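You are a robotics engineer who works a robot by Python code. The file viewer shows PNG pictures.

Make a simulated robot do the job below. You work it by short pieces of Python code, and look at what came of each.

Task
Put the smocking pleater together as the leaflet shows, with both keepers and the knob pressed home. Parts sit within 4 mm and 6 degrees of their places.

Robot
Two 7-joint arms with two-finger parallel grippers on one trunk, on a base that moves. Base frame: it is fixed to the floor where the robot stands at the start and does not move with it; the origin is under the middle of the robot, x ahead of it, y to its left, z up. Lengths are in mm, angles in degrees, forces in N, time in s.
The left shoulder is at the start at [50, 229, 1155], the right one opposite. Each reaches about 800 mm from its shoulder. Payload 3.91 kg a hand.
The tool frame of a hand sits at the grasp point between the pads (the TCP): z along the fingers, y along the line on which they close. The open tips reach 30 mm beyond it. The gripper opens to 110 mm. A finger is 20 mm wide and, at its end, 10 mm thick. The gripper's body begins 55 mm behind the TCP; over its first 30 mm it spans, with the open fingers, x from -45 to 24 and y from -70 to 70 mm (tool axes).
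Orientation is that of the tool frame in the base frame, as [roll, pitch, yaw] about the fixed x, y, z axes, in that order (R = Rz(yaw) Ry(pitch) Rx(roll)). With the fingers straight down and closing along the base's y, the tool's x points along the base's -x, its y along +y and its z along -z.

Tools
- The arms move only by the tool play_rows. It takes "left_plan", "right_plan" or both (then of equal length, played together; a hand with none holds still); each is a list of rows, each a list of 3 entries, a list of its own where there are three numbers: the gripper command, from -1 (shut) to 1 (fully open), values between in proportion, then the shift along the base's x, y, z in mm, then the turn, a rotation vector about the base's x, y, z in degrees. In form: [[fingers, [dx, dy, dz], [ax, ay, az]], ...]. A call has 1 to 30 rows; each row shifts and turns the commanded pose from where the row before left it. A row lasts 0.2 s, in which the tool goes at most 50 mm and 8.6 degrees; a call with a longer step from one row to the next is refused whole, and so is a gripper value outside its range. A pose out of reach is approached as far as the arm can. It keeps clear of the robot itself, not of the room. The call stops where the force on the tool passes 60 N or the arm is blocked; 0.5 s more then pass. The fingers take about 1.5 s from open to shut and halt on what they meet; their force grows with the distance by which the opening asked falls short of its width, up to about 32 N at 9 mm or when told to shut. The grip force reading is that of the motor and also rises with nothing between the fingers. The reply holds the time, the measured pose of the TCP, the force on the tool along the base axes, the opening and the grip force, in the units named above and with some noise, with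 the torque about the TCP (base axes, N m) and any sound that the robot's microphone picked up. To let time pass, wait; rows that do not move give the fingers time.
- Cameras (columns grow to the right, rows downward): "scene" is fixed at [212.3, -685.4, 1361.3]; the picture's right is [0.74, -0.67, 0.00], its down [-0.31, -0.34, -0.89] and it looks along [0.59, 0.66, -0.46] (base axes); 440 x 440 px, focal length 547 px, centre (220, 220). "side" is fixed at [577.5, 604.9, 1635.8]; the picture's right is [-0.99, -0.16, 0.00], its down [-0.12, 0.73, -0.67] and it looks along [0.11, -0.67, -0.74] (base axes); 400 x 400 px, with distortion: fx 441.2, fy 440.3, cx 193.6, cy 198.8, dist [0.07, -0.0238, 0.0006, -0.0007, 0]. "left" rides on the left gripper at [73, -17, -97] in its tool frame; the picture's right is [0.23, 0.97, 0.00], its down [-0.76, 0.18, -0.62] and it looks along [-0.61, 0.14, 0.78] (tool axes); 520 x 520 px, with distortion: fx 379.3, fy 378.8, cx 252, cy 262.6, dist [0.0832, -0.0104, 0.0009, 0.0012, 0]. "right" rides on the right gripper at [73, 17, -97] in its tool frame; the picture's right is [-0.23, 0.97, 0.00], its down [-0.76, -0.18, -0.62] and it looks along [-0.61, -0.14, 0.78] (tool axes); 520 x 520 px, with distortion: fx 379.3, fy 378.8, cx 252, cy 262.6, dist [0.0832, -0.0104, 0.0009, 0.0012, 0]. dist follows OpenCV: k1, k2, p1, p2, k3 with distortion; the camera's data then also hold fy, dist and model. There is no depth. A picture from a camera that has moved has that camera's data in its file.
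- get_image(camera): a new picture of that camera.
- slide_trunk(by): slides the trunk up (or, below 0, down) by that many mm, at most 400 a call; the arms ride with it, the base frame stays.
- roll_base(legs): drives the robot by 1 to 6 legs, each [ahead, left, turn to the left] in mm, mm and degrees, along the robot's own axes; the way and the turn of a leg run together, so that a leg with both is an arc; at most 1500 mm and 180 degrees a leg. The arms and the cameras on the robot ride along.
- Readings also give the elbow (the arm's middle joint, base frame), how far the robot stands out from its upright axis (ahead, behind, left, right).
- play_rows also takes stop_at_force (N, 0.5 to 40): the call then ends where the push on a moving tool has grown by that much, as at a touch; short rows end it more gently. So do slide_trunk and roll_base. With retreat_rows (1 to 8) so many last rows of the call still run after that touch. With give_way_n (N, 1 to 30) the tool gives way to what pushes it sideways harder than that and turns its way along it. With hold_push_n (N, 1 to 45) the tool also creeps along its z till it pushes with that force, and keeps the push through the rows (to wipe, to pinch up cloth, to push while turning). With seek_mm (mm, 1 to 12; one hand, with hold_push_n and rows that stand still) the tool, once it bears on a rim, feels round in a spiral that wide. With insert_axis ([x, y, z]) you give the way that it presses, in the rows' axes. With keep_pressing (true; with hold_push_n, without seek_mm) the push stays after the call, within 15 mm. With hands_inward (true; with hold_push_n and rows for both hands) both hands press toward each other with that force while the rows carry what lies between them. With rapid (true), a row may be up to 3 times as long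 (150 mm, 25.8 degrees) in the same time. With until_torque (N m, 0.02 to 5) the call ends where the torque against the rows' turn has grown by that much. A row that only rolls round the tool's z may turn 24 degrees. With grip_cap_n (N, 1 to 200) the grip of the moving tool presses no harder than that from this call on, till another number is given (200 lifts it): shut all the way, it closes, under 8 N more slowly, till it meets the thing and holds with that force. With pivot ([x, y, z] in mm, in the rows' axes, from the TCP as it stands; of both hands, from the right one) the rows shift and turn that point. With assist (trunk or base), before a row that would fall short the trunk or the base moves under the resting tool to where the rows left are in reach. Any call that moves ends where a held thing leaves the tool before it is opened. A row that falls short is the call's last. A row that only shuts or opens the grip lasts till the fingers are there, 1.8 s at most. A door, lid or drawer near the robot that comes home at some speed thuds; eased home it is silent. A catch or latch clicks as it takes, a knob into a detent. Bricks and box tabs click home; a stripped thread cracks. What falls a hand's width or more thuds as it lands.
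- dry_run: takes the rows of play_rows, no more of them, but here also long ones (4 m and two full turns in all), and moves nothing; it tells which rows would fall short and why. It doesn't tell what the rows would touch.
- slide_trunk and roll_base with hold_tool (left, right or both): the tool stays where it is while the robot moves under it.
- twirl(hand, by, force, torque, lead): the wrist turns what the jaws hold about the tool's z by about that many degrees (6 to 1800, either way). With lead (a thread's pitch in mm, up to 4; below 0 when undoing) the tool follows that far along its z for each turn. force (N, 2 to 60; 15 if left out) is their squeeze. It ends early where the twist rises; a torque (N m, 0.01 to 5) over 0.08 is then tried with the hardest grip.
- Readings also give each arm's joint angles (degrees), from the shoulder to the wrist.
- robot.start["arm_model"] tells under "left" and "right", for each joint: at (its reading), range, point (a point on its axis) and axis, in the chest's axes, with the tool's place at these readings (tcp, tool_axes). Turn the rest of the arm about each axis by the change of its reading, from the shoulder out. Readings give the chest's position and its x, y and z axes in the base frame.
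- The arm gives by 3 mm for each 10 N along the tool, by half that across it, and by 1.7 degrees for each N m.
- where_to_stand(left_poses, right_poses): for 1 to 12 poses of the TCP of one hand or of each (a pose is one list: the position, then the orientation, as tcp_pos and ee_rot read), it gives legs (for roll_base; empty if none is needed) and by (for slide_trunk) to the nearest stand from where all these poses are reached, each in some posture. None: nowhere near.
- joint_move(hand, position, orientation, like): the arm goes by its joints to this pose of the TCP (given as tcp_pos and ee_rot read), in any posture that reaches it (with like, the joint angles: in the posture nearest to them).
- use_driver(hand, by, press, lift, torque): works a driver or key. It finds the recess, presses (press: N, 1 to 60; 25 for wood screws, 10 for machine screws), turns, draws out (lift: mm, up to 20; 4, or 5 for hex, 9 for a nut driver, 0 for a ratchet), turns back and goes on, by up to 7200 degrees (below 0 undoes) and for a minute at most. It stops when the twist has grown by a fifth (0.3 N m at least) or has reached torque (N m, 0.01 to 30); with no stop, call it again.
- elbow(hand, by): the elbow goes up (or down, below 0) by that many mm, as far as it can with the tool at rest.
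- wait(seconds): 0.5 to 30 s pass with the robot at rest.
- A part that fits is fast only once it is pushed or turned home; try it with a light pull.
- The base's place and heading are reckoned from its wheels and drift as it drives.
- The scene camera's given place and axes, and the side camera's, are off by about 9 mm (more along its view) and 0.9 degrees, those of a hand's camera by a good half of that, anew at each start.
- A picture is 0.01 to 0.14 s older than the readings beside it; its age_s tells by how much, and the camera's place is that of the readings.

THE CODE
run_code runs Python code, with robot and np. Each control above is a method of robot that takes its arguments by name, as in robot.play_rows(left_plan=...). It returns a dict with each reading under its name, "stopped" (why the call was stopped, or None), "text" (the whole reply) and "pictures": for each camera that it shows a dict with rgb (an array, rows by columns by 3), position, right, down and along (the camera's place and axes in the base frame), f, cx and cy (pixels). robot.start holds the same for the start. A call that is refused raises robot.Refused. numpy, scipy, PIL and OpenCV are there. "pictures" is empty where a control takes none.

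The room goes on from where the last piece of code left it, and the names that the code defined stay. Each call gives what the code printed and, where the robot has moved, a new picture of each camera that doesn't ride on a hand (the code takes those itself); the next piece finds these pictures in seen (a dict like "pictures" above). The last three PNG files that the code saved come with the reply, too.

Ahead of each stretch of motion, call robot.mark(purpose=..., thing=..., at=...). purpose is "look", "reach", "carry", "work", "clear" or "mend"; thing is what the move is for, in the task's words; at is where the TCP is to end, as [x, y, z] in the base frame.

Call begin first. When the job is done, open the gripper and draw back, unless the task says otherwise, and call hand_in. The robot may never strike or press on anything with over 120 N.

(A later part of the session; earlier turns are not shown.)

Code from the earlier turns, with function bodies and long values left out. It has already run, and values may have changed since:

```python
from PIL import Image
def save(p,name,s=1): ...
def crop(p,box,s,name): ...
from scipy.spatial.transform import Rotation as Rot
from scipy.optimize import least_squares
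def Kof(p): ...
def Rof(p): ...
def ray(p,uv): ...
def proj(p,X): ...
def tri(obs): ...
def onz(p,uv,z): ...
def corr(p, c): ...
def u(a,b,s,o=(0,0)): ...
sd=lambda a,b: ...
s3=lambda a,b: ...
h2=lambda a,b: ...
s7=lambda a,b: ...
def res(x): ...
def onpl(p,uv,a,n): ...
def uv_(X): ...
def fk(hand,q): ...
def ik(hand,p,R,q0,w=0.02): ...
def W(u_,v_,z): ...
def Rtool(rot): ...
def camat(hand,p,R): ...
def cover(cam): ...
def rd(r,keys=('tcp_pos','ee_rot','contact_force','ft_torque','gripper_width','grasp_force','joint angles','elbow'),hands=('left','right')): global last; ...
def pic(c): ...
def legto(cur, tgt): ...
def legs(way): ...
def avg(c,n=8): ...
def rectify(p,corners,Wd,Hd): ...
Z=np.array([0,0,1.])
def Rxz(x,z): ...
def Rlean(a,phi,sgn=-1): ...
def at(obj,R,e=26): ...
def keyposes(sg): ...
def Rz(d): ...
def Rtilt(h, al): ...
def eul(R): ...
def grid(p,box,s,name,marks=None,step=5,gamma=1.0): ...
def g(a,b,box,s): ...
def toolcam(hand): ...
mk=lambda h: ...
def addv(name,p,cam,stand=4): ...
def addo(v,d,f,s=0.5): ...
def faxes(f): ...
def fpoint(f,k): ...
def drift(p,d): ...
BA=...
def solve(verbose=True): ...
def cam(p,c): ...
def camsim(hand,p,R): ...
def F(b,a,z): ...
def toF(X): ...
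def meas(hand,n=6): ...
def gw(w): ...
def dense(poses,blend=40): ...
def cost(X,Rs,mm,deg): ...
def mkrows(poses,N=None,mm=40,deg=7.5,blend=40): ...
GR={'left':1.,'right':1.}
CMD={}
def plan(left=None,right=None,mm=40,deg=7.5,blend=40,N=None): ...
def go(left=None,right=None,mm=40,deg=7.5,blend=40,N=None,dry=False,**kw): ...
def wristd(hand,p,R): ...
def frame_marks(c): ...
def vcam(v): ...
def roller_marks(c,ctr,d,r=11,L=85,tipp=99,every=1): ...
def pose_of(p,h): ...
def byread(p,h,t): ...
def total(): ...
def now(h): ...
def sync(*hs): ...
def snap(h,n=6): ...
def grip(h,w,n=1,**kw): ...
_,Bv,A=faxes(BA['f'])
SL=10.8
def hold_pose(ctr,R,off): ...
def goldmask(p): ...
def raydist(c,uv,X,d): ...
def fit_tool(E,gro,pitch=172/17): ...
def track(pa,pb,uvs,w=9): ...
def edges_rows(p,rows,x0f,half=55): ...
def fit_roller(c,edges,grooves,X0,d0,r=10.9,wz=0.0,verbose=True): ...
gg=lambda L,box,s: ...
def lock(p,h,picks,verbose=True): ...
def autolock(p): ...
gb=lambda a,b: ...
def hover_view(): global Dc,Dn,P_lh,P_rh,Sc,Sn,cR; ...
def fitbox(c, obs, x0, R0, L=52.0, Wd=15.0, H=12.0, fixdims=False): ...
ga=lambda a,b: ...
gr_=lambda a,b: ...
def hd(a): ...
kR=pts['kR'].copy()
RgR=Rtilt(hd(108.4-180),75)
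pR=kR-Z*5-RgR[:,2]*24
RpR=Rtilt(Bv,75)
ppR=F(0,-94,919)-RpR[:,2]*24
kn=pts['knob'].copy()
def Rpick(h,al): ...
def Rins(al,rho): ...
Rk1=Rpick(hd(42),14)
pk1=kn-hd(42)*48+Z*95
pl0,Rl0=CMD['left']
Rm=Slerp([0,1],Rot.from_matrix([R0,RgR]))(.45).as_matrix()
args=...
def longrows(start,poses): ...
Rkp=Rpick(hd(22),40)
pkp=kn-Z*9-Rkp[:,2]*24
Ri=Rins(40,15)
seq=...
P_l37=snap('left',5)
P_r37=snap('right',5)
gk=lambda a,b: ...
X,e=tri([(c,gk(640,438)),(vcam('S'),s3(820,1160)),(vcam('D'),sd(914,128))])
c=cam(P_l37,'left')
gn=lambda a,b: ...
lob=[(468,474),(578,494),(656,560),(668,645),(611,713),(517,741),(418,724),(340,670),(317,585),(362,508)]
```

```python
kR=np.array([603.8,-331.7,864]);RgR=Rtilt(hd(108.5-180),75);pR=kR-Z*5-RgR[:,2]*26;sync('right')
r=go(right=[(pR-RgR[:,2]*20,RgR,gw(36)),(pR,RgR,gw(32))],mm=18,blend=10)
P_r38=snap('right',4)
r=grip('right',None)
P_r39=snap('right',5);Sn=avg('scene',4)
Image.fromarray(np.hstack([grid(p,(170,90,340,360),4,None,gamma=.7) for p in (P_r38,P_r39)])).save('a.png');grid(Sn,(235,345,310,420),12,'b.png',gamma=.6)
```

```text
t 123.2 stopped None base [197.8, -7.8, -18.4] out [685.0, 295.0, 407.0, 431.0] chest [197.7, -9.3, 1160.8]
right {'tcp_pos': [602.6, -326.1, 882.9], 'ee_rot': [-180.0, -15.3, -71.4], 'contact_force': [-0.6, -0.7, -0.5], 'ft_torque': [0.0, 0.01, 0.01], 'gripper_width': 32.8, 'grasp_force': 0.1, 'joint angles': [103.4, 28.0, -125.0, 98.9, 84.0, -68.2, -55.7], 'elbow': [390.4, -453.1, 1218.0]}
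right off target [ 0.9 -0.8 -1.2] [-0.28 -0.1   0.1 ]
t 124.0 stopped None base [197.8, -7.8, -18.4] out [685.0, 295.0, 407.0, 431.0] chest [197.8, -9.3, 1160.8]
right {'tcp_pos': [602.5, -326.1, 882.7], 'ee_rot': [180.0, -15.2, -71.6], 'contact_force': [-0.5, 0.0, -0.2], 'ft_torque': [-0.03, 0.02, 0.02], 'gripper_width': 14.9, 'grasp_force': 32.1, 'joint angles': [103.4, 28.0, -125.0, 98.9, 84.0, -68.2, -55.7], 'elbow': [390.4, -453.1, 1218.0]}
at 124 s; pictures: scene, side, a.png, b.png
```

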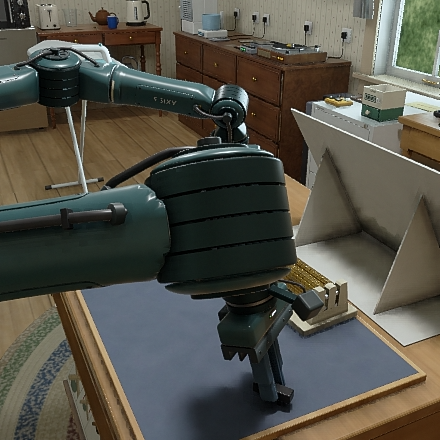

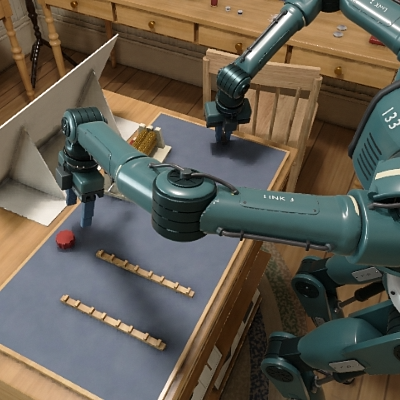

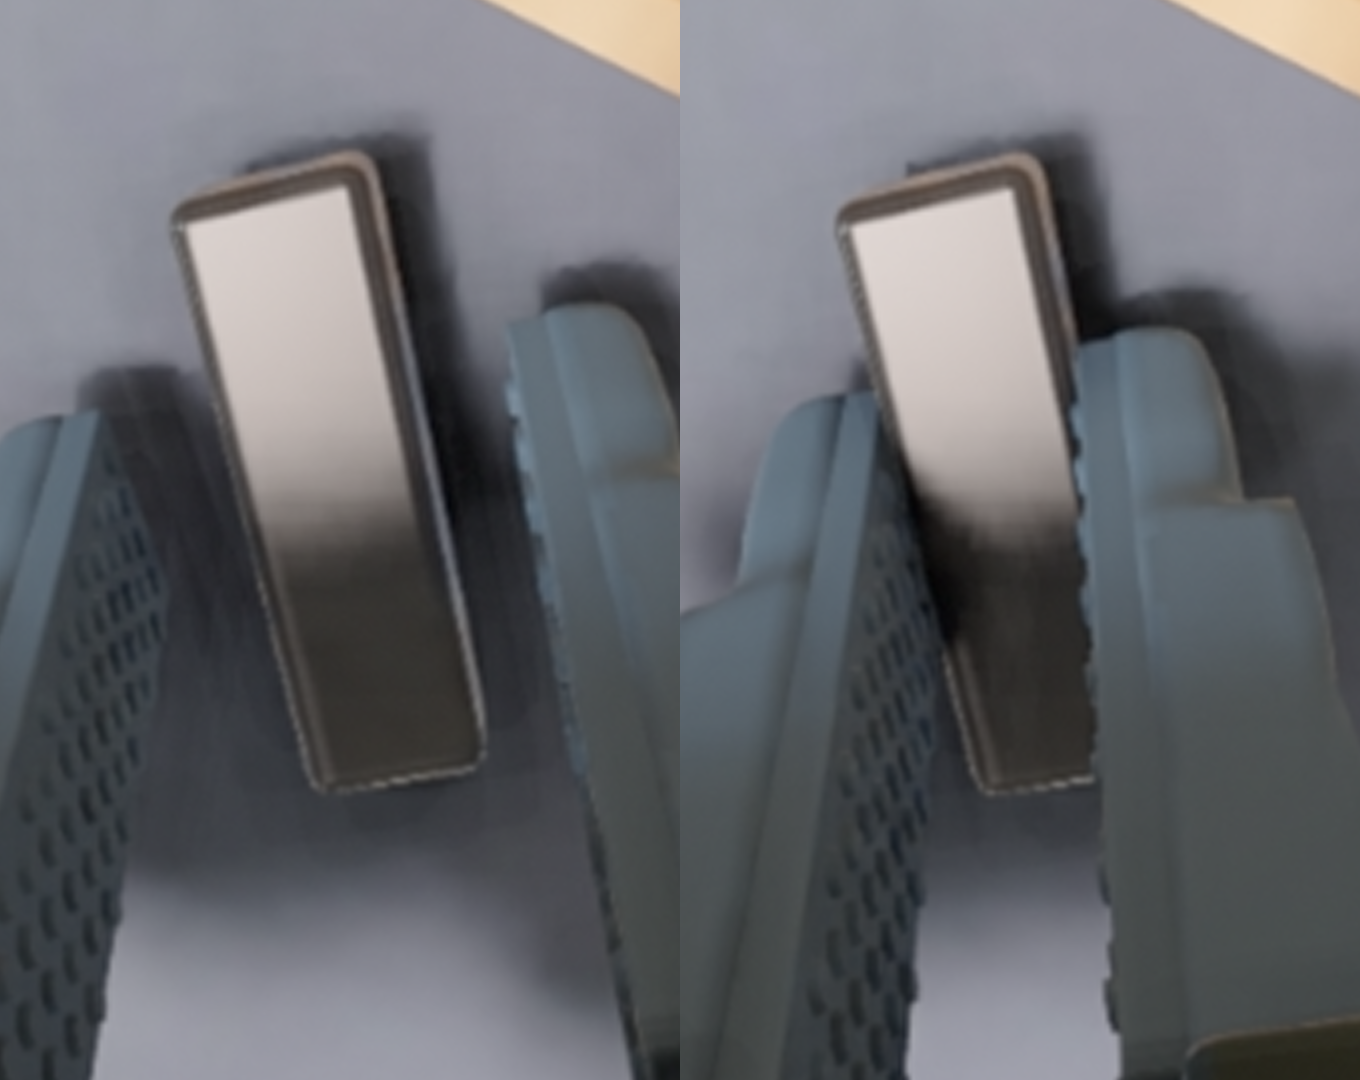

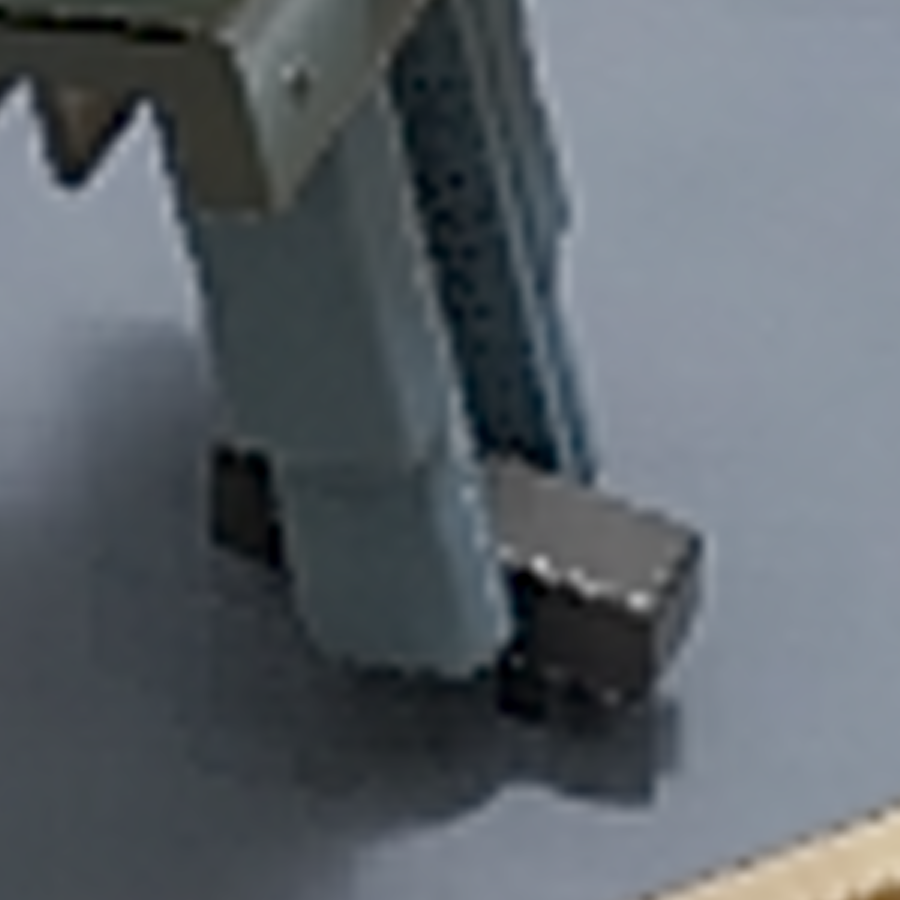

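```python
c=cam(P_r39,'right');gk=lambda a,b:g(a-680,b,(170,90),4)
for zt in (862,864):
    T=np.array([onz(c,gk(*px),zt) for px in [(851,227),(1012,189),(989,782)]]);print(zt,np.linalg.norm(T[2]-T[0]),np.linalg.norm(T[1]-T[0]),(T[1]+T[2])/2,np.degrees(np.arctan2(*(T[2]-T[0])[1::-1])))
zt=863;T=np.array([onz(c,gk(*px),zt) for px in [(851,227),(1012,189),(989,782)]]);ktop=(T[1]+T[2])/2
sync('right');p0,R0=CMD['right'];offR=R0.T@(ktop-p0);print(offR)
yaw0=np.degrees(np.arctan2(R0[1,2],R0[0,2]));RpR=Rz(BA['f'][2]-yaw0)@R0;print(yaw0)
ph=hold_pose(F(0,-94,911.3+12.8+10.6+6),RpR,offR*[1,0,1])
robot.mark(purpose='carry',thing='right keeper',at=(ph-Z*17).round().tolist())
r=go(right=[(p0+Z*50,R0,-1),(ph-Bv*55-A*8+Z*5,RpR,-1),(ph,RpR,-1)],mm=24,deg=6.5,blend=25)
P_r40=snap('right',5);Sn=avg('scene',5);Dn=avg('side',5)
p,R=now('right');print(toF(p+R@offR))
grid(P_r40,(100,0,400,360),3.6,'a.png',frame_marks(cam(P_r40,'right')),gamma=.7);grid(Sn,(290,250,365,335),12,'b.png',gamma=.7)
```

```text
862 47.89174858514334 12.494571856123965 [ 604.79 -332.19  862.  ] 108.27347151029467
864 47.085272225121294 12.284168662917406 [ 604.72 -332.81  864.  ] 108.27347151029466
[ 1.39 -0.12 20.79]
-71.60000000000002
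t 127.4 stopped None base [197.7, -7.8, -18.4] out [711.0, 295.0, 407.0, 325.0] chest [197.8, -9.3, 1160.4]
right {'tcp_pos': [785.7, -276.6, 962.4], 'ee_rot': [179.8, -15.3, -12.4], 'contact_force': [0.7, -0.3, 0.2], 'ft_torque': [0.0, -0.02, -0.01], 'gripper_width': 14.9, 'grasp_force': 32.2, 'joint angles': [96.9, 7.9, -109.1, 52.0, 97.3, -68.0, -142.1], 'elbow': [458.4, -364.1, 1190.2]}
right off target [-0.7  0.3  2. ] [-0.21 -0.06  0.39]
[ -0.74 -93.72 942.71]
at 127 s; pictures: scene, side, a.png, b.png
```

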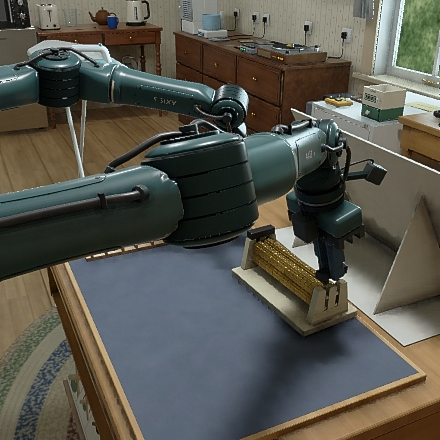

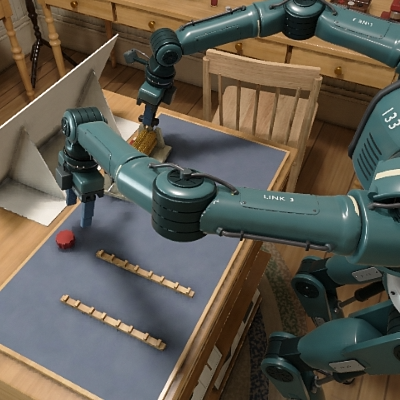

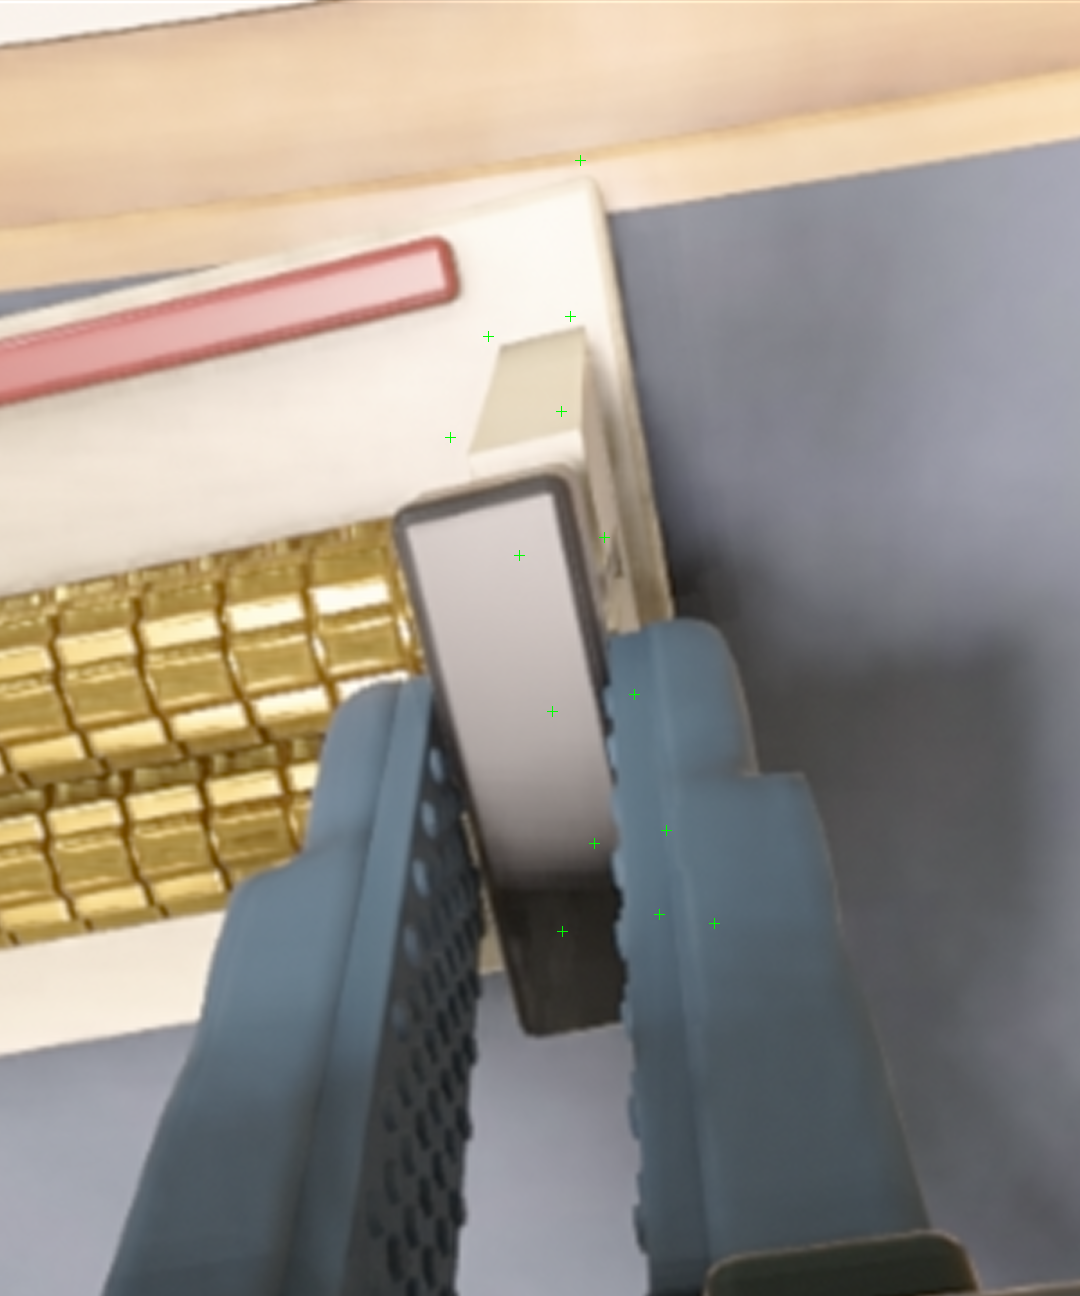

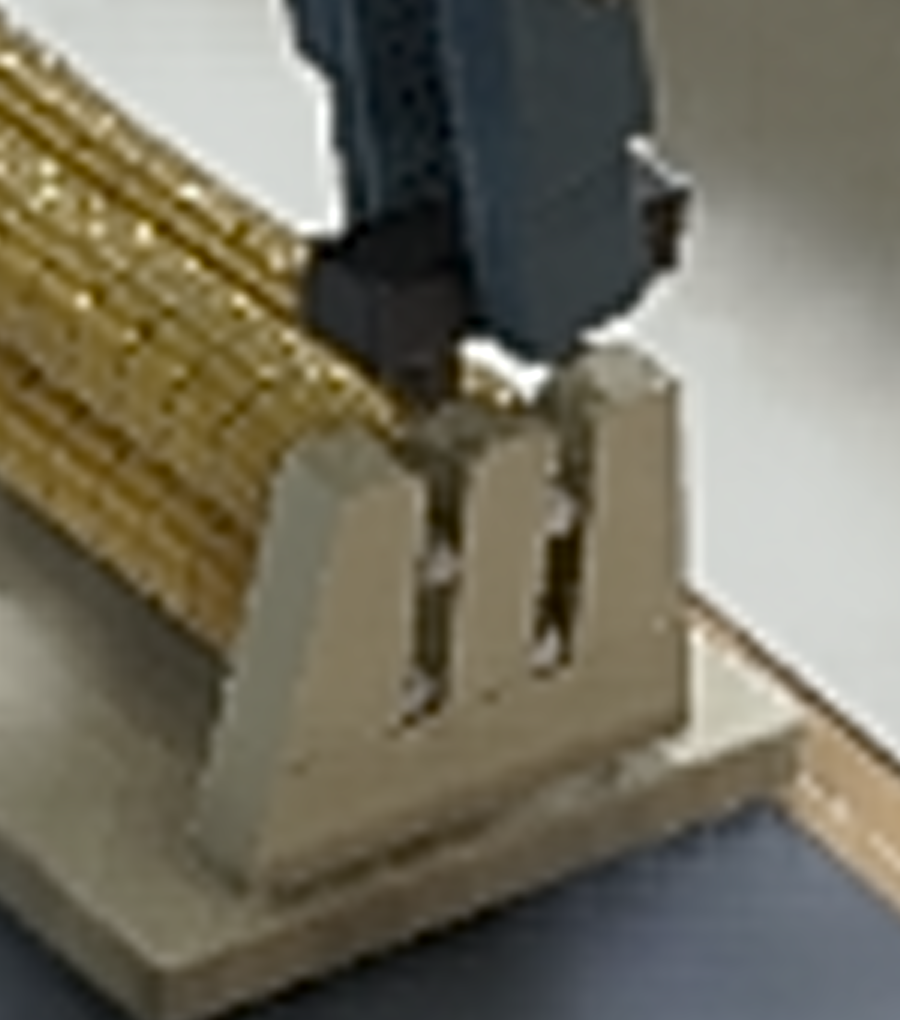

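```python
ga=lambda a,b:g(a,b,(100,0),3.6)
def lock2(p,h,picks,st=2.0):
    c0=cam(p,h);X=np.array([fpoint(BA['f'],k) if isinstance(k,str) else k for k,_ in picks]);uv=np.array([q for _,q in picks])
    f=lambda x:np.r_[((proj(corr(c0,x),X)-uv)/.4).ravel(),x/[st,st,st,.25,.25,.25]]
    s=least_squares(f,np.zeros(6),loss='soft_l1');q=corr(c0,s.x)
    print('lock',s.x,'shift in frame axes',toF(q['position'])-toF(c0['position']),'rms',np.sqrt(np.mean((proj(q,X)-uv)**2)).round(2));return q
c2=lock2(P_r40,'right',[('pFR',ga(596,175)),('fFRi',ga(501,346)),('fFRo',ga(584,327)),('tFRi',ga(468,456)),('tFRo',ga(581,430))])
for zt in (940,942,944):
    T=np.array([onz(c2,ga(*px),zt) for px in [(409,526),(551,492),(533,1025)]]);print(zt,np.linalg.norm(T[2]-T[0]).round(1),toF((T[1]+T[2])/2),np.degrees(np.arctan2((T[0]-T[2])@A,(T[0]-T[2])@Bv)))
Sc=cam(Sn,'scene');print(proj(Sc,fpoint(BA['f'],'tFRo')),g(678,382,(290,250),12))
X,e=tri([(c2,ga(557,484)),(Sc,g(688,192,(290,250),12))]);print('far outer top corner',toF(X),e)
grid(Sn,(230,205,300,265),12,'b.png',gamma=.7)
```

```text
lock [-1.93 -2.32  0.05  0.17 -0.03  0.07] shift in frame axes [ 2.48  1.5  -0.85] rms 0.36
940 48.2 [  0.96 -92.11 940.  ] 0.2570062516217657
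942 47.4 [  1.53 -92.37 942.  ] 0.2570062516218112
944 46.6 [  2.1  -92.63 944.  ] 0.25700625162178997
[[346.89 281.41]] [346.5  281.83]
far outer top corner [ 25.69 -98.81 938.89] [0.1, 0.1]
at 127 s; pictures: b.png
```

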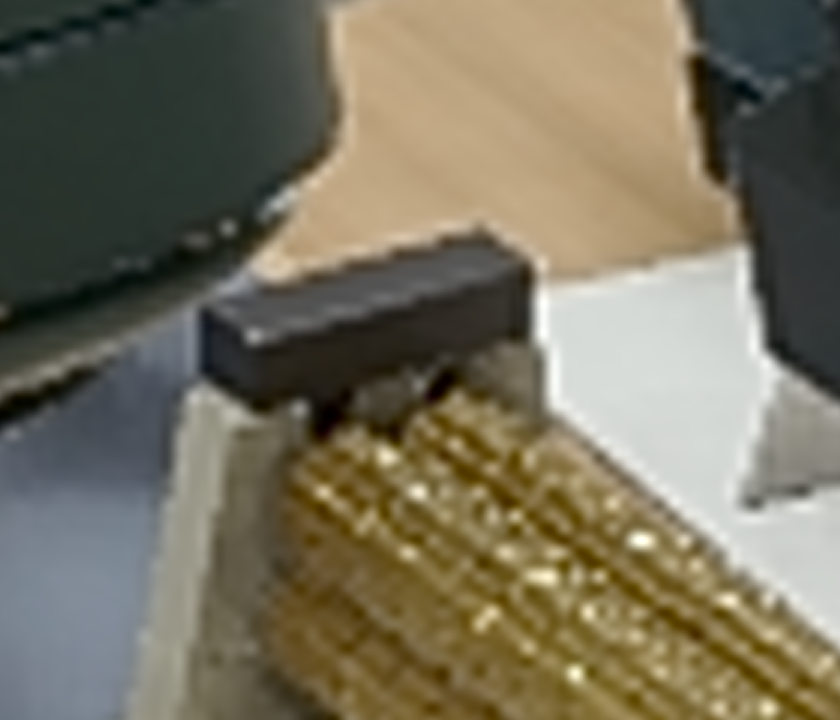

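```python
sh=-1.0*Bv-1.9*A
r=robot.play_rows(right_plan=[[-1,[sh[0],sh[1],-2],[0,0,0]],[-1,[0,0,-4],[0,0,0]]]+[[-1,[0,0,-2.5],[0,0,0]]]*6,stop_at_force=7);rd(r,hands=('right',))
p,R=now('right');print(toF(p+R@offR))
P_r41=snap('right',4);Sn=avg('scene',4)
grid(P_r41,(100,0,400,360),3.6,'a.png',gamma=.7);grid(Sn,(290,250,365,335),12,'b.png',gamma=.7)
```

```text
t 129.7 stopped stopped in row 8 (right hand): the force on the tool changed by as much as was asked; the commanded pose now lies on the row's line, as far along as the tool got base [197.8, -7.8, -18.4] out [711.0, 295.0, 406.0, 326.0] chest [197.1, -8.4, 1162.8]
right {'tcp_pos': [786.6, -278.7, 946.8], 'ee_rot': [-179.9, -15.2, -12.6], 'contact_force': [-0.7, -0.1, 0.5], 'ft_torque': [-0.02, -0.09, 0.01], 'gripper_width': 14.9, 'grasp_force': 31.3, 'joint angles': [95.4, 8.0, -110.2, 51.8, 97.1, -66.1, -142.0], 'elbow': [456.2, -364.7, 1183.5]}
>> heard: snap
[  0.57 -95.48 927.1 ]
at 130 s; pictures: scene, side, a.png, b.png
```

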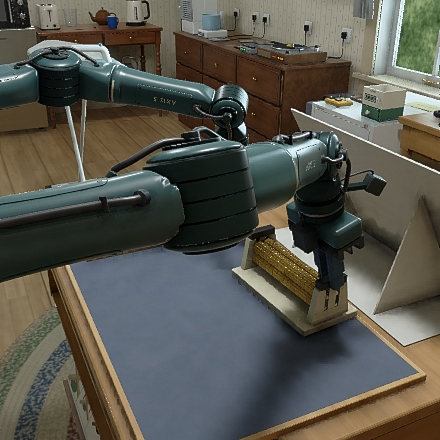

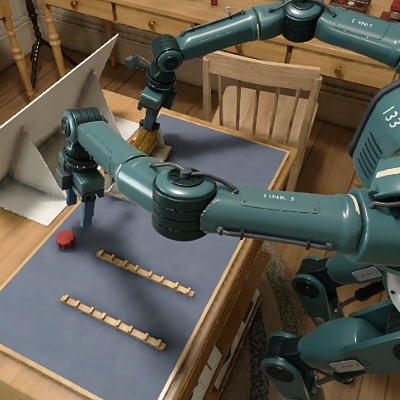

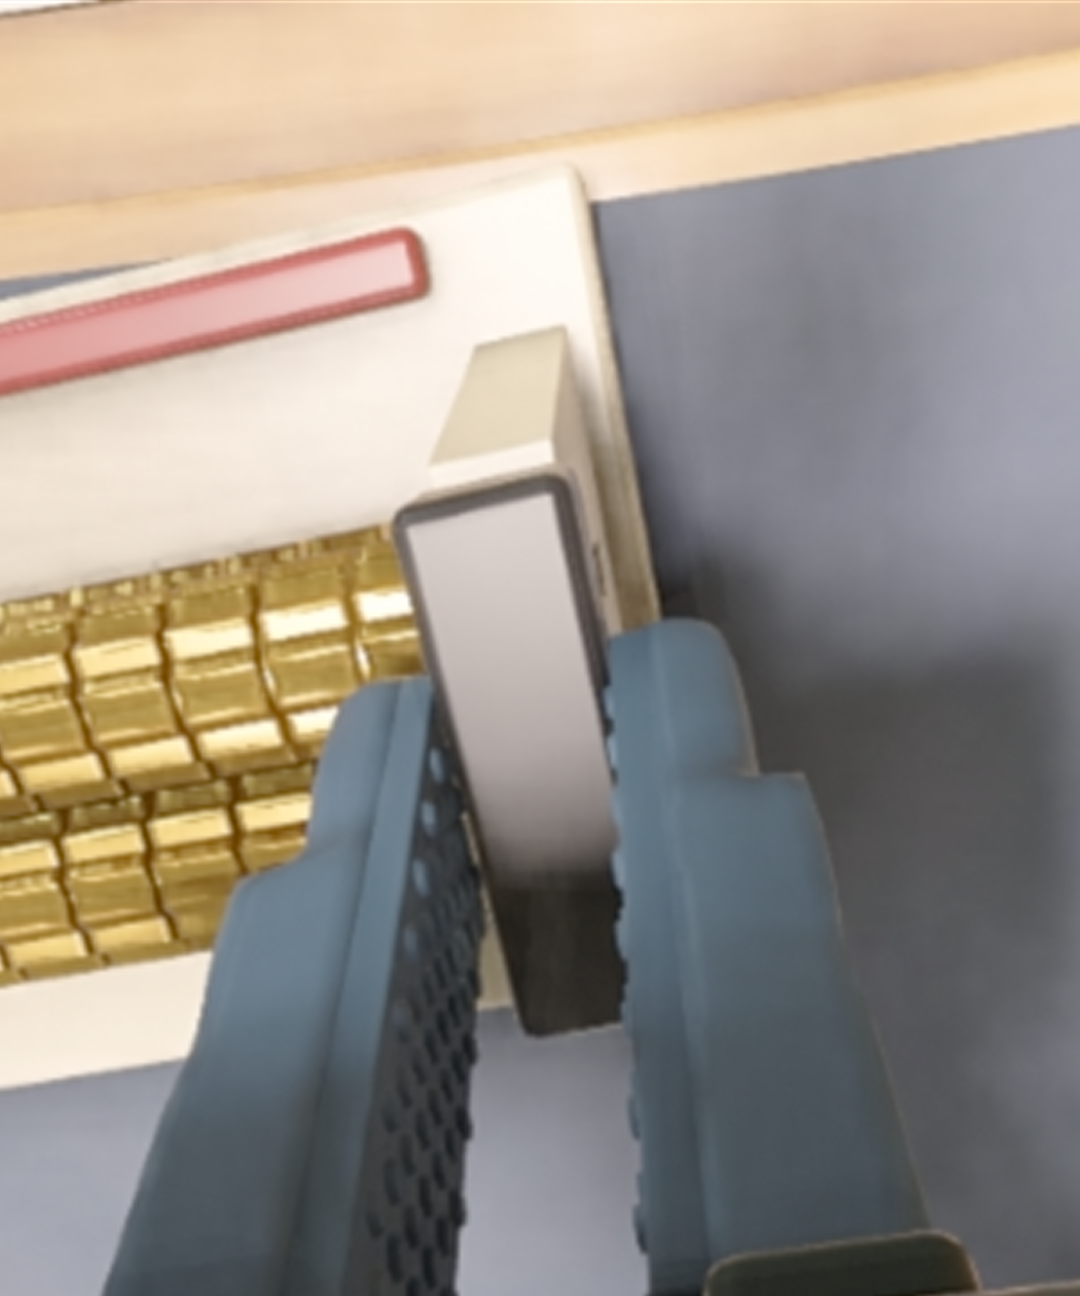

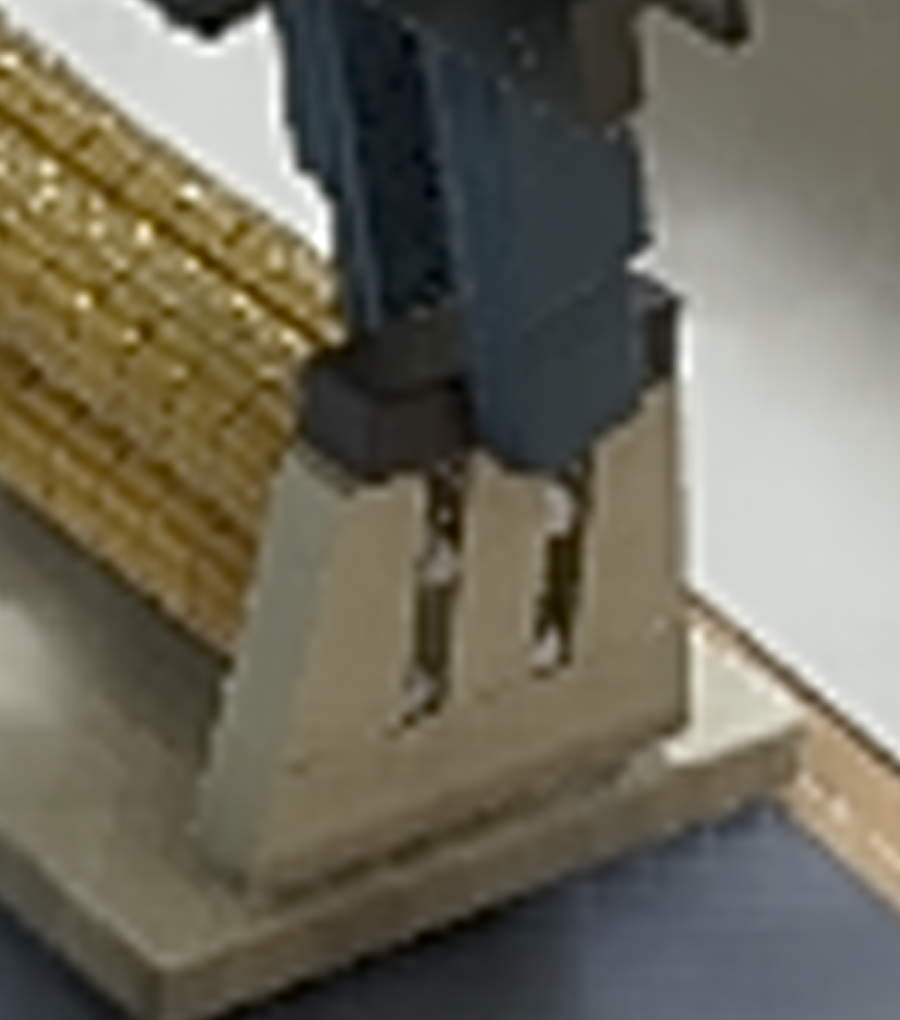

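```python
print(last['text'])
ps=avg('side',8);pc=avg('scene',8);pr=snap('right',6);pl=snap('left',6)
cs=cam(ps,'side');cc=cam(pc,'scene')
o1=grid(ps,(0,0,400,400),2.2,None);o2=grid(pc,(0,0,440,440),2,None)
Image.fromarray(np.hstack([o1,o2])).save('a.png')
o1=grid(pr,(0,0,520,520),1.7,None);o2=grid(pl,(0,0,520,520),1.7,None)
Image.fromarray(np.hstack([o1,o2])).save('b.png')
```

```text
t: 129.7
left_tcp_pos: [875.9, 28.2, 943.4]
left_ee_rot: [179.9, 14.1, -137.7]
left_contact_force: [0.0, -0.9, 0.2]
left_ft_torque: [-0.05, -0.02, -0.01]
left_gripper_width: 61.8
left_grasp_force: 0.1
left_joint angles: [93.8, 24.0, -106.5, 54.7, -92.7, 80.5, -87.4]
left_elbow: [627.6, 201.9, 1178.6]
right_tcp_pos: [786.6, -278.7, 946.8]
right_ee_rot: [-179.9, -15.2, -12.6]
right_contact_force: [-0.7, -0.1, 0.5]
right_ft_torque: [-0.02, -0.09, 0.01]
right_gripper_width: 14.9
right_grasp_force: 31.3
right_joint angles: [95.4, 8.0, -110.2, 51.8, 97.1, -66.1, -142.0]
right_elbow: [456.2, -364.7, 1183.5]
right joints allow a turn about the tool's z of: [320.0, -30.0]
trunk travel left (down, up): [-383.0, 120.0]
robot x, y, heading: [197.8, -7.8, -18.4]
stands out: [711.0, 295.0, 406.0, 326.0]
chest position: [197.1, -8.4, 1162.8]
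chest axes: [[0.9479, -0.3185, 0.0003], [0.3185, 0.9479, 0.0001], [-0.0003, 0.0, 1.0]]
heard: snap
stops so far: 1
stopped in row 8 (right hand): the force on the tool changed by as much as was asked; the commanded pose now lies on the row's line, as far along as the tool got
at 130 s; pictures: a.png, b.png
```

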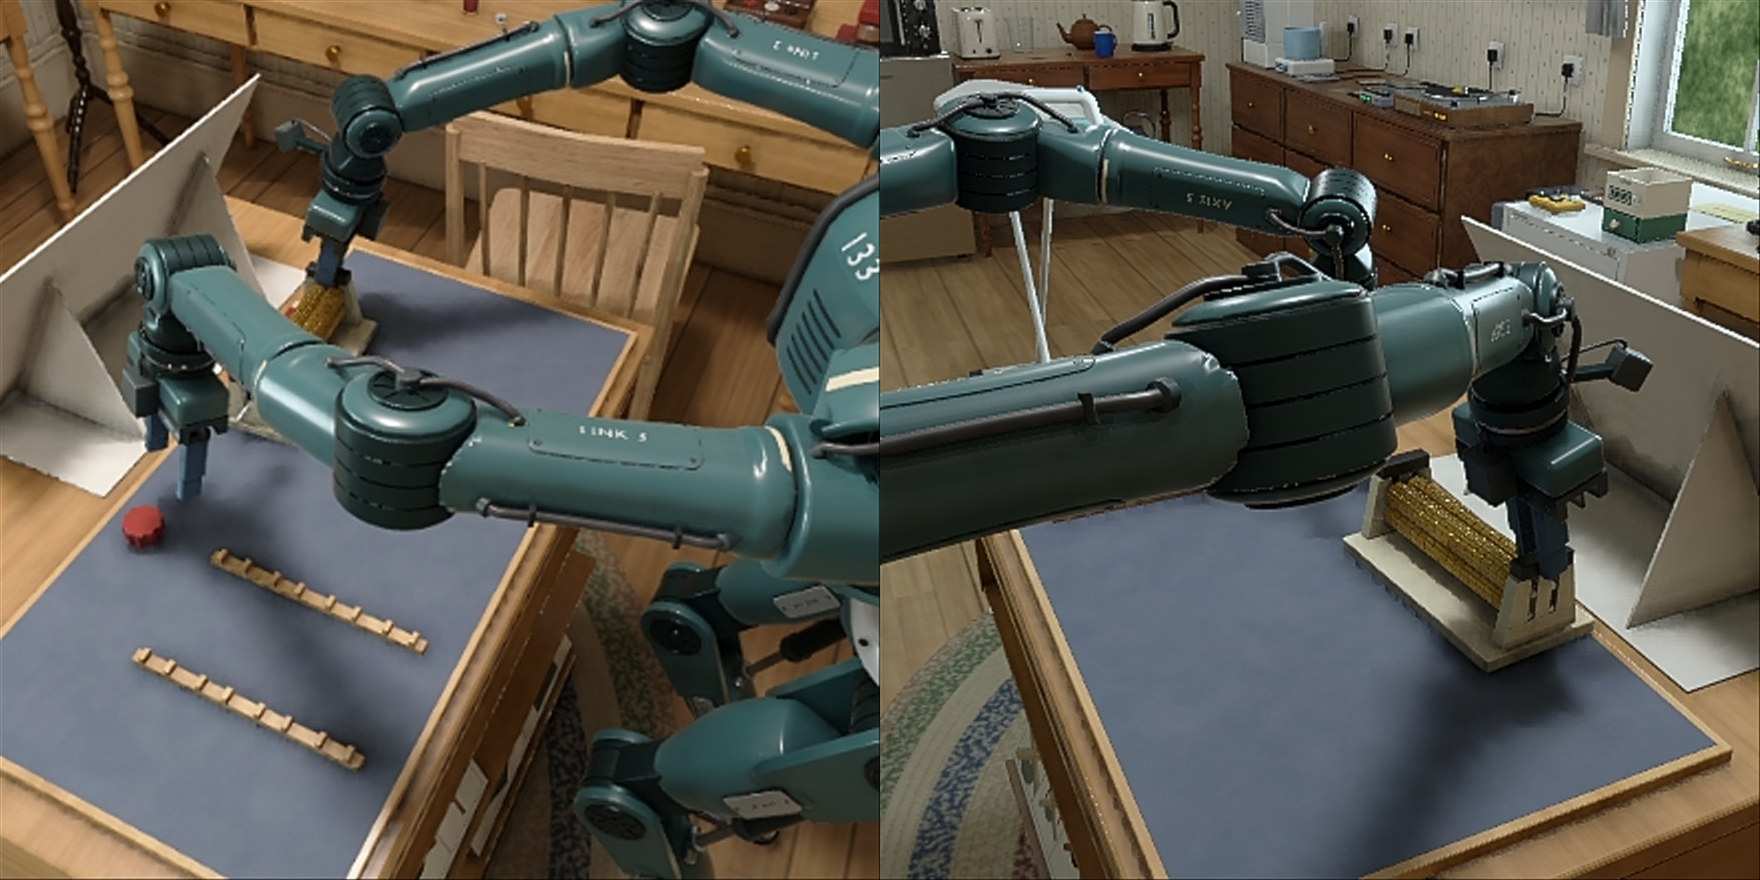

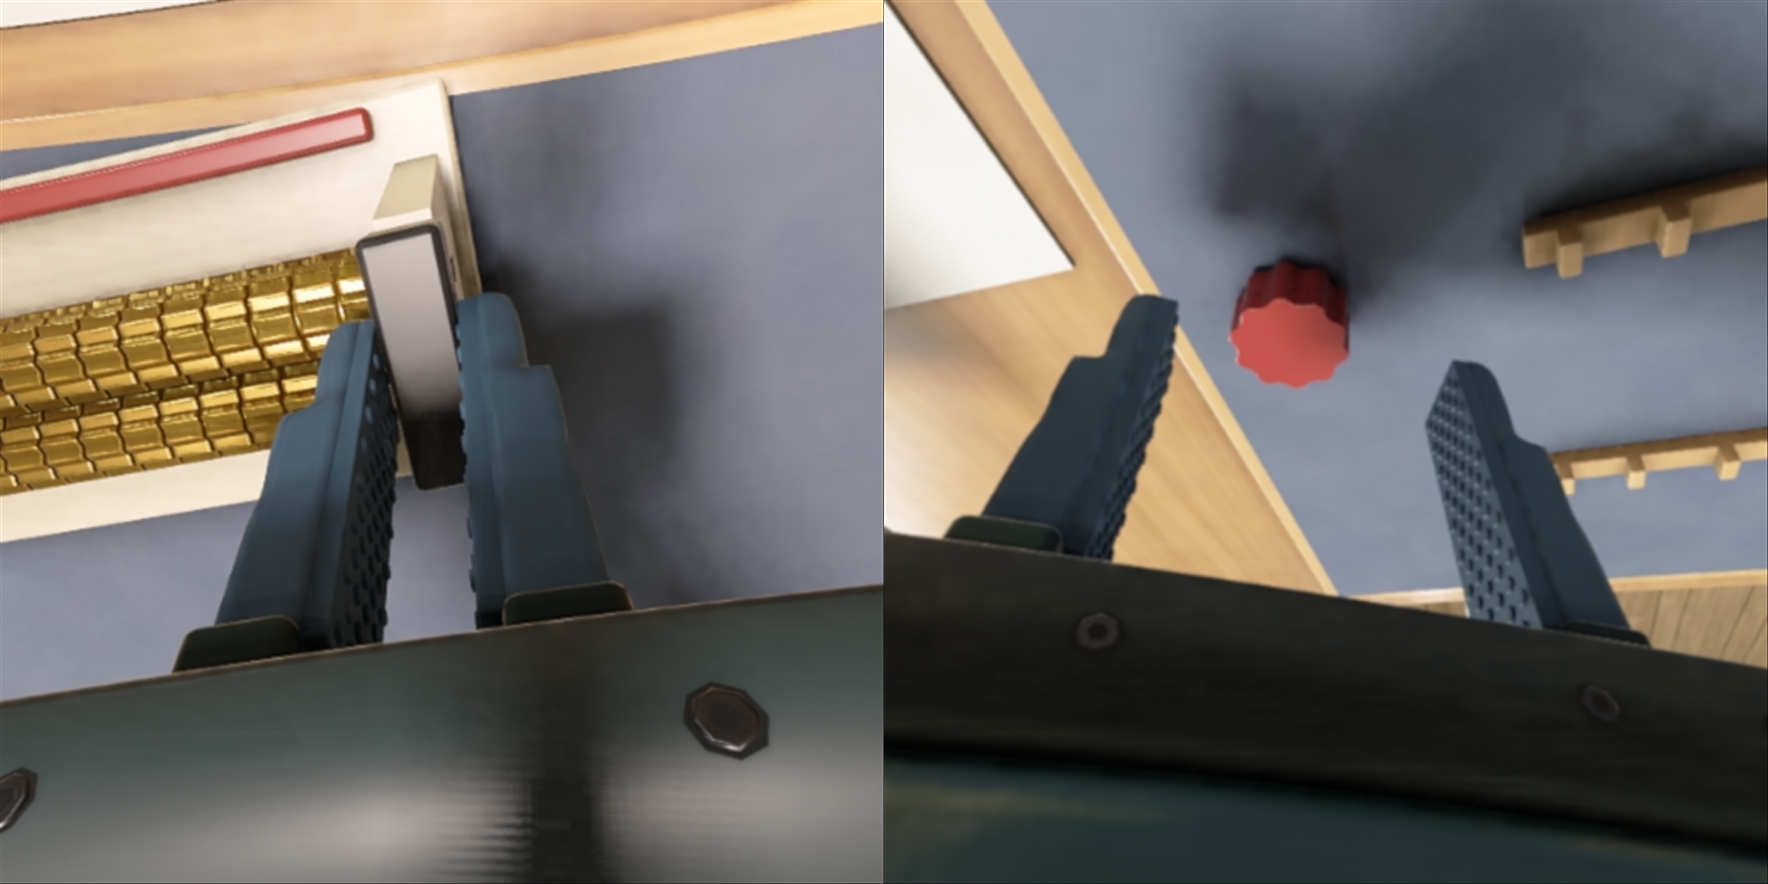

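```python
sync('left','right')
p0,R0=now('right')
robot.mark(purpose='work',thing='right keeper',at=(p0-3*Z).tolist())
r=robot.play_rows(right_plan=[[-1,[0,0,-2],[0,0,0]]]*3,stop_at_force=12);rd(r,hands=('right',))
print(r['text'].split('\n')[-3:])
```

```text
t 130.7 stopped None base [197.7, -7.8, -18.4] out [711.0, 295.0, 406.0, 326.0] chest [197.1, -8.2, 1163.6]
right {'tcp_pos': [786.5, -278.7, 946.7], 'ee_rot': [-179.8, -15.2, -12.5], 'contact_force': [-2.6, -0.1, 11.1], 'ft_torque': [-0.03, 0.05, -0.04], 'gripper_width': 14.9, 'grasp_force': 32.0, 'joint angles': [95.2, 7.9, -110.0, 51.5, 96.9, -66.0, -142.1], 'elbow': [459.5, -359.4, 1182.0]}
['chest position: [197.1, -8.2, 1163.6]', 'chest axes: [[0.9479, -0.3185, 0.0015], [0.3185, 0.9479, 0.0], [-0.0014, 0.0005, 1.0]]', 'stops so far: 1']
at 131 s; pictures: scene, side
```

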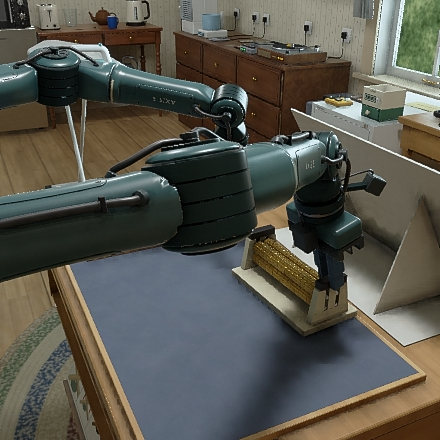

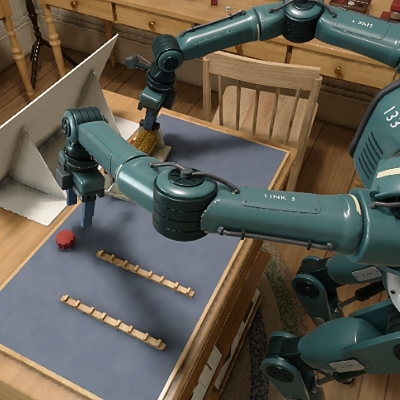

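```python
robot.mark(purpose='clear',thing='right keeper',at=p0.tolist())
r=robot.play_rows(right_plan=[[gw(32),[0,0,4.5],[0,0,0]],[gw(32),[0,0,0],[0,0,0]],[gw(32),[0,0,0],[0,0,0]]]);GR['right']=gw(32);rd(r)
CMD['right']=(p0-1.5*Z,R0)
# backing pose
Rb=Rot.from_rotvec(np.radians(25)*Bv).as_matrix()@RpR
print('tool z in frame',Rb[:,2]@Bv,Rb[:,2]@A,Rb[:,2]@Z,' y',Rb[:,1]@Bv,Rb[:,1]@A,Rb[:,1]@Z)
edge=np.array([0,-10,31.])
pb=F(9,-99.9,866)-Rb@edge
print(pb,toF(pb),wristd('right',pb,Rb))
pr=snap('right',6);pl=snap('left',6);pc=avg('scene',8)
cr=cam(pr,'right');cl=cam(pl,'left');cc=cam(pc,'scene')
o1=grid(pr,(160,30,340,330),3,None,marks=frame_marks(cr))
o2=grid(pc,(270,240,370,340),9,None,gamma=0.7)
Image.fromarray(np.hstack([o1,o2])).save('a.png')
grid(pl,(180,130,300,250),7,'b.png',marks=[proj(cl,np.array([913.5+20*np.cos(t),62+20*np.sin(t),863.5])) for t in np.linspace(0,2*np.pi,20,endpoint=False)]);
```

```text
t 131.3 stopped None base [197.7, -7.8, -18.4] out [710.0, 295.0, 406.0, 328.0] chest [197.6, -9.0, 1163.5]
left {'tcp_pos': [875.7, 27.8, 943.7], 'ee_rot': [179.9, 14.1, -137.7], 'contact_force': [-0.3, -0.4, -0.2], 'ft_torque': [-0.02, 0.01, -0.01], 'gripper_width': 61.8, 'grasp_force': 0.1, 'joint angles': [93.8, 24.0, -106.5, 54.7, -92.7, 80.5, -87.4], 'elbow': [627.6, 201.9, 1178.6]}
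right {'tcp_pos': [784.7, -277.4, 943.8], 'ee_rot': [-179.8, -15.2, -12.5], 'contact_force': [0.7, 0.0, 0.9], 'ft_torque': [0.05, -0.02, 0.0], 'gripper_width': 32.0, 'grasp_force': 0.0, 'joint angles': [95.2, 8.2, -110.0, 52.5, 96.6, -65.8, -141.4], 'elbow': [457.0, -366.5, 1183.8]}
tool z in frame 0.2621891786408648 0.4078335934449914 -0.874601963559066  y 2.356900078842296e-16 -0.90630778703665 -0.4226182617406993
[ 787.75 -305.57  888.89] [   0.87 -121.61  888.89] 574.2303008557503
at 131 s; pictures: scene, side, a.png, b.png
```

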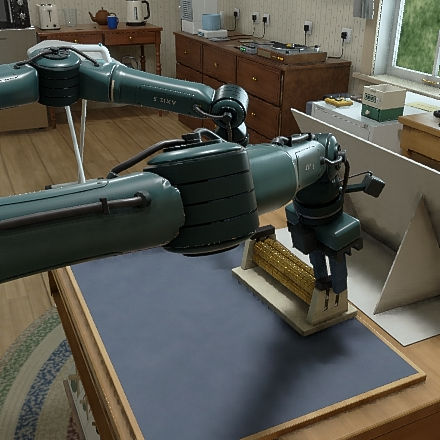

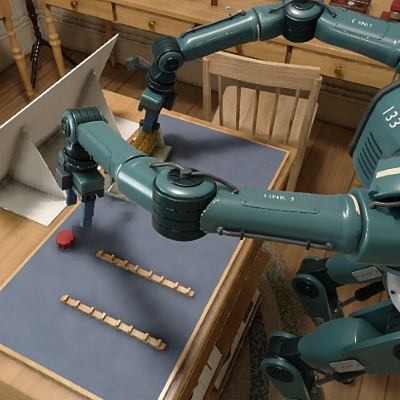

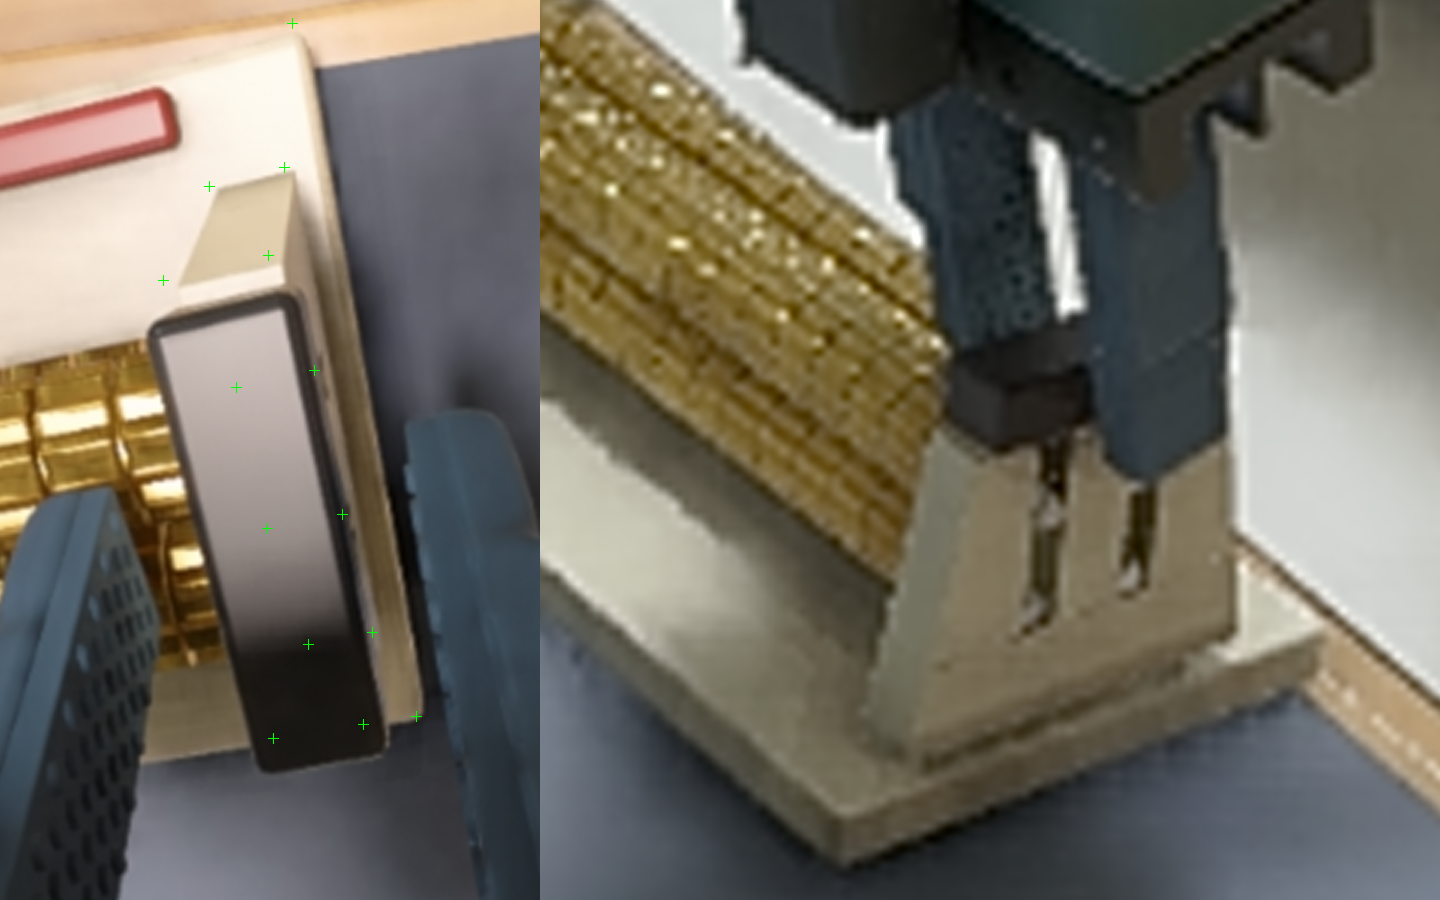

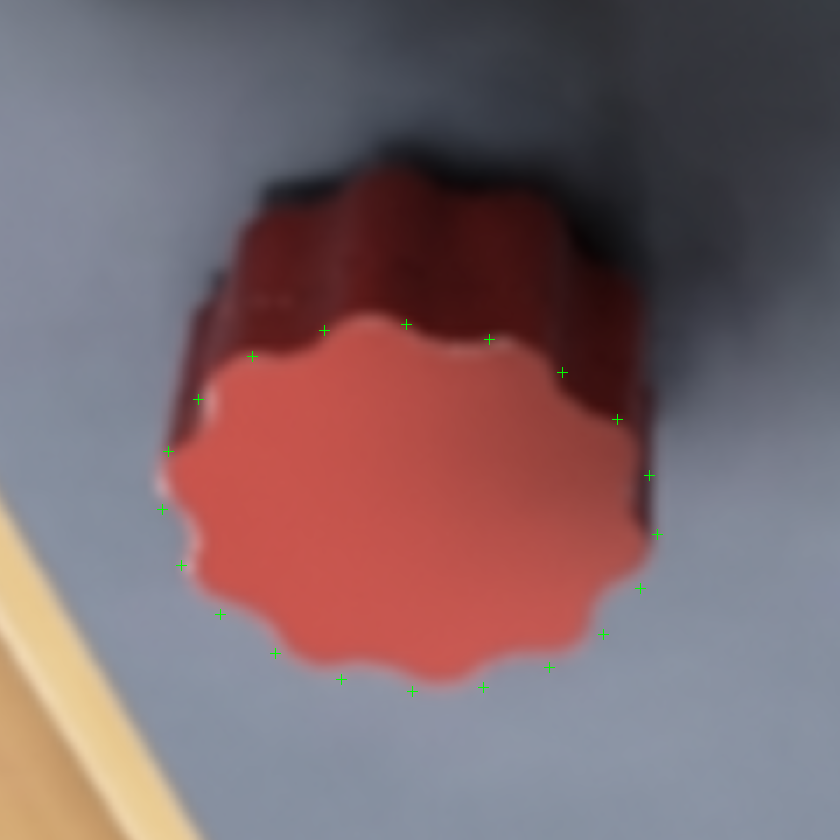

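```python
kc=np.array([913.2,61.6,854.7])
Rkp=Rpick(hd(24),40)
pk=kc-25*Rkp[:,2]
print(pk,wristd('left',pk,Rkp))
pR,RR=CMD['right']
Rmid=Rot.from_rotvec(np.radians(12)*Bv).as_matrix()@RpR
rpath=[(pR+26*Z,RR,gw(32)),(pR+26*Z-48*A,Rmid,gw(20)),(pb-14*A+25*Z,Rb,-1),(pb-8*A,Rb,-1)]
lpath=[(pk-22*Rkp[:,2],Rkp,gw(62))]
go(left=lpath,right=rpath,mm=22,deg=6,blend=15,dry=True)
pl_,ps_=plan(lpath,rpath,22,6,15,None)
# check the right fingertips along the rows
p,R=CMD['right'];p=p.copy()
for row in pl_['right_plan']:
    p=p+np.array(row[1]);R=Rot.from_rotvec(np.radians(row[2])).as_matrix()@R;w=(row[0]+1)*55
    print(round(w),'inner tip',toF(p+R@np.array([-10,-(max(w,25)/2+10),32])).round(1),toF(p+R@np.array([-10,-(w/2+10),32])).round(1))
```

```text
[898.52  55.06 873.85] 525.6645615653758
8 rows: every row is in reach
32 inner tip [ -7.6 -69.6 924.8] [ -7.6 -69.6 924.8]
29 inner tip [ -7.6 -81.4 939.2] [ -7.6 -81.4 939.2]
24 inner tip [  -7.5 -102.1  941.5] [  -7.5 -102.8  941.3]
16 inner tip [  -6.2 -111.8  934. ] [  -6.2 -115.9  932.9]
9 inner tip [  -3.5 -106.9  915.2] [  -3.5 -114.5  912.6]
1 inner tip [  -1.1 -101.9  896.8] [  -1.1 -112.6  892. ]
0 inner tip [ -0.4 -97.1 876.4] [  -0.4 -108.4  871.1]
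0 inner tip [ -0.4 -95.1 868. ] [  -0.4 -106.4  862.7]
at 131 s; pictures: scene, side
```

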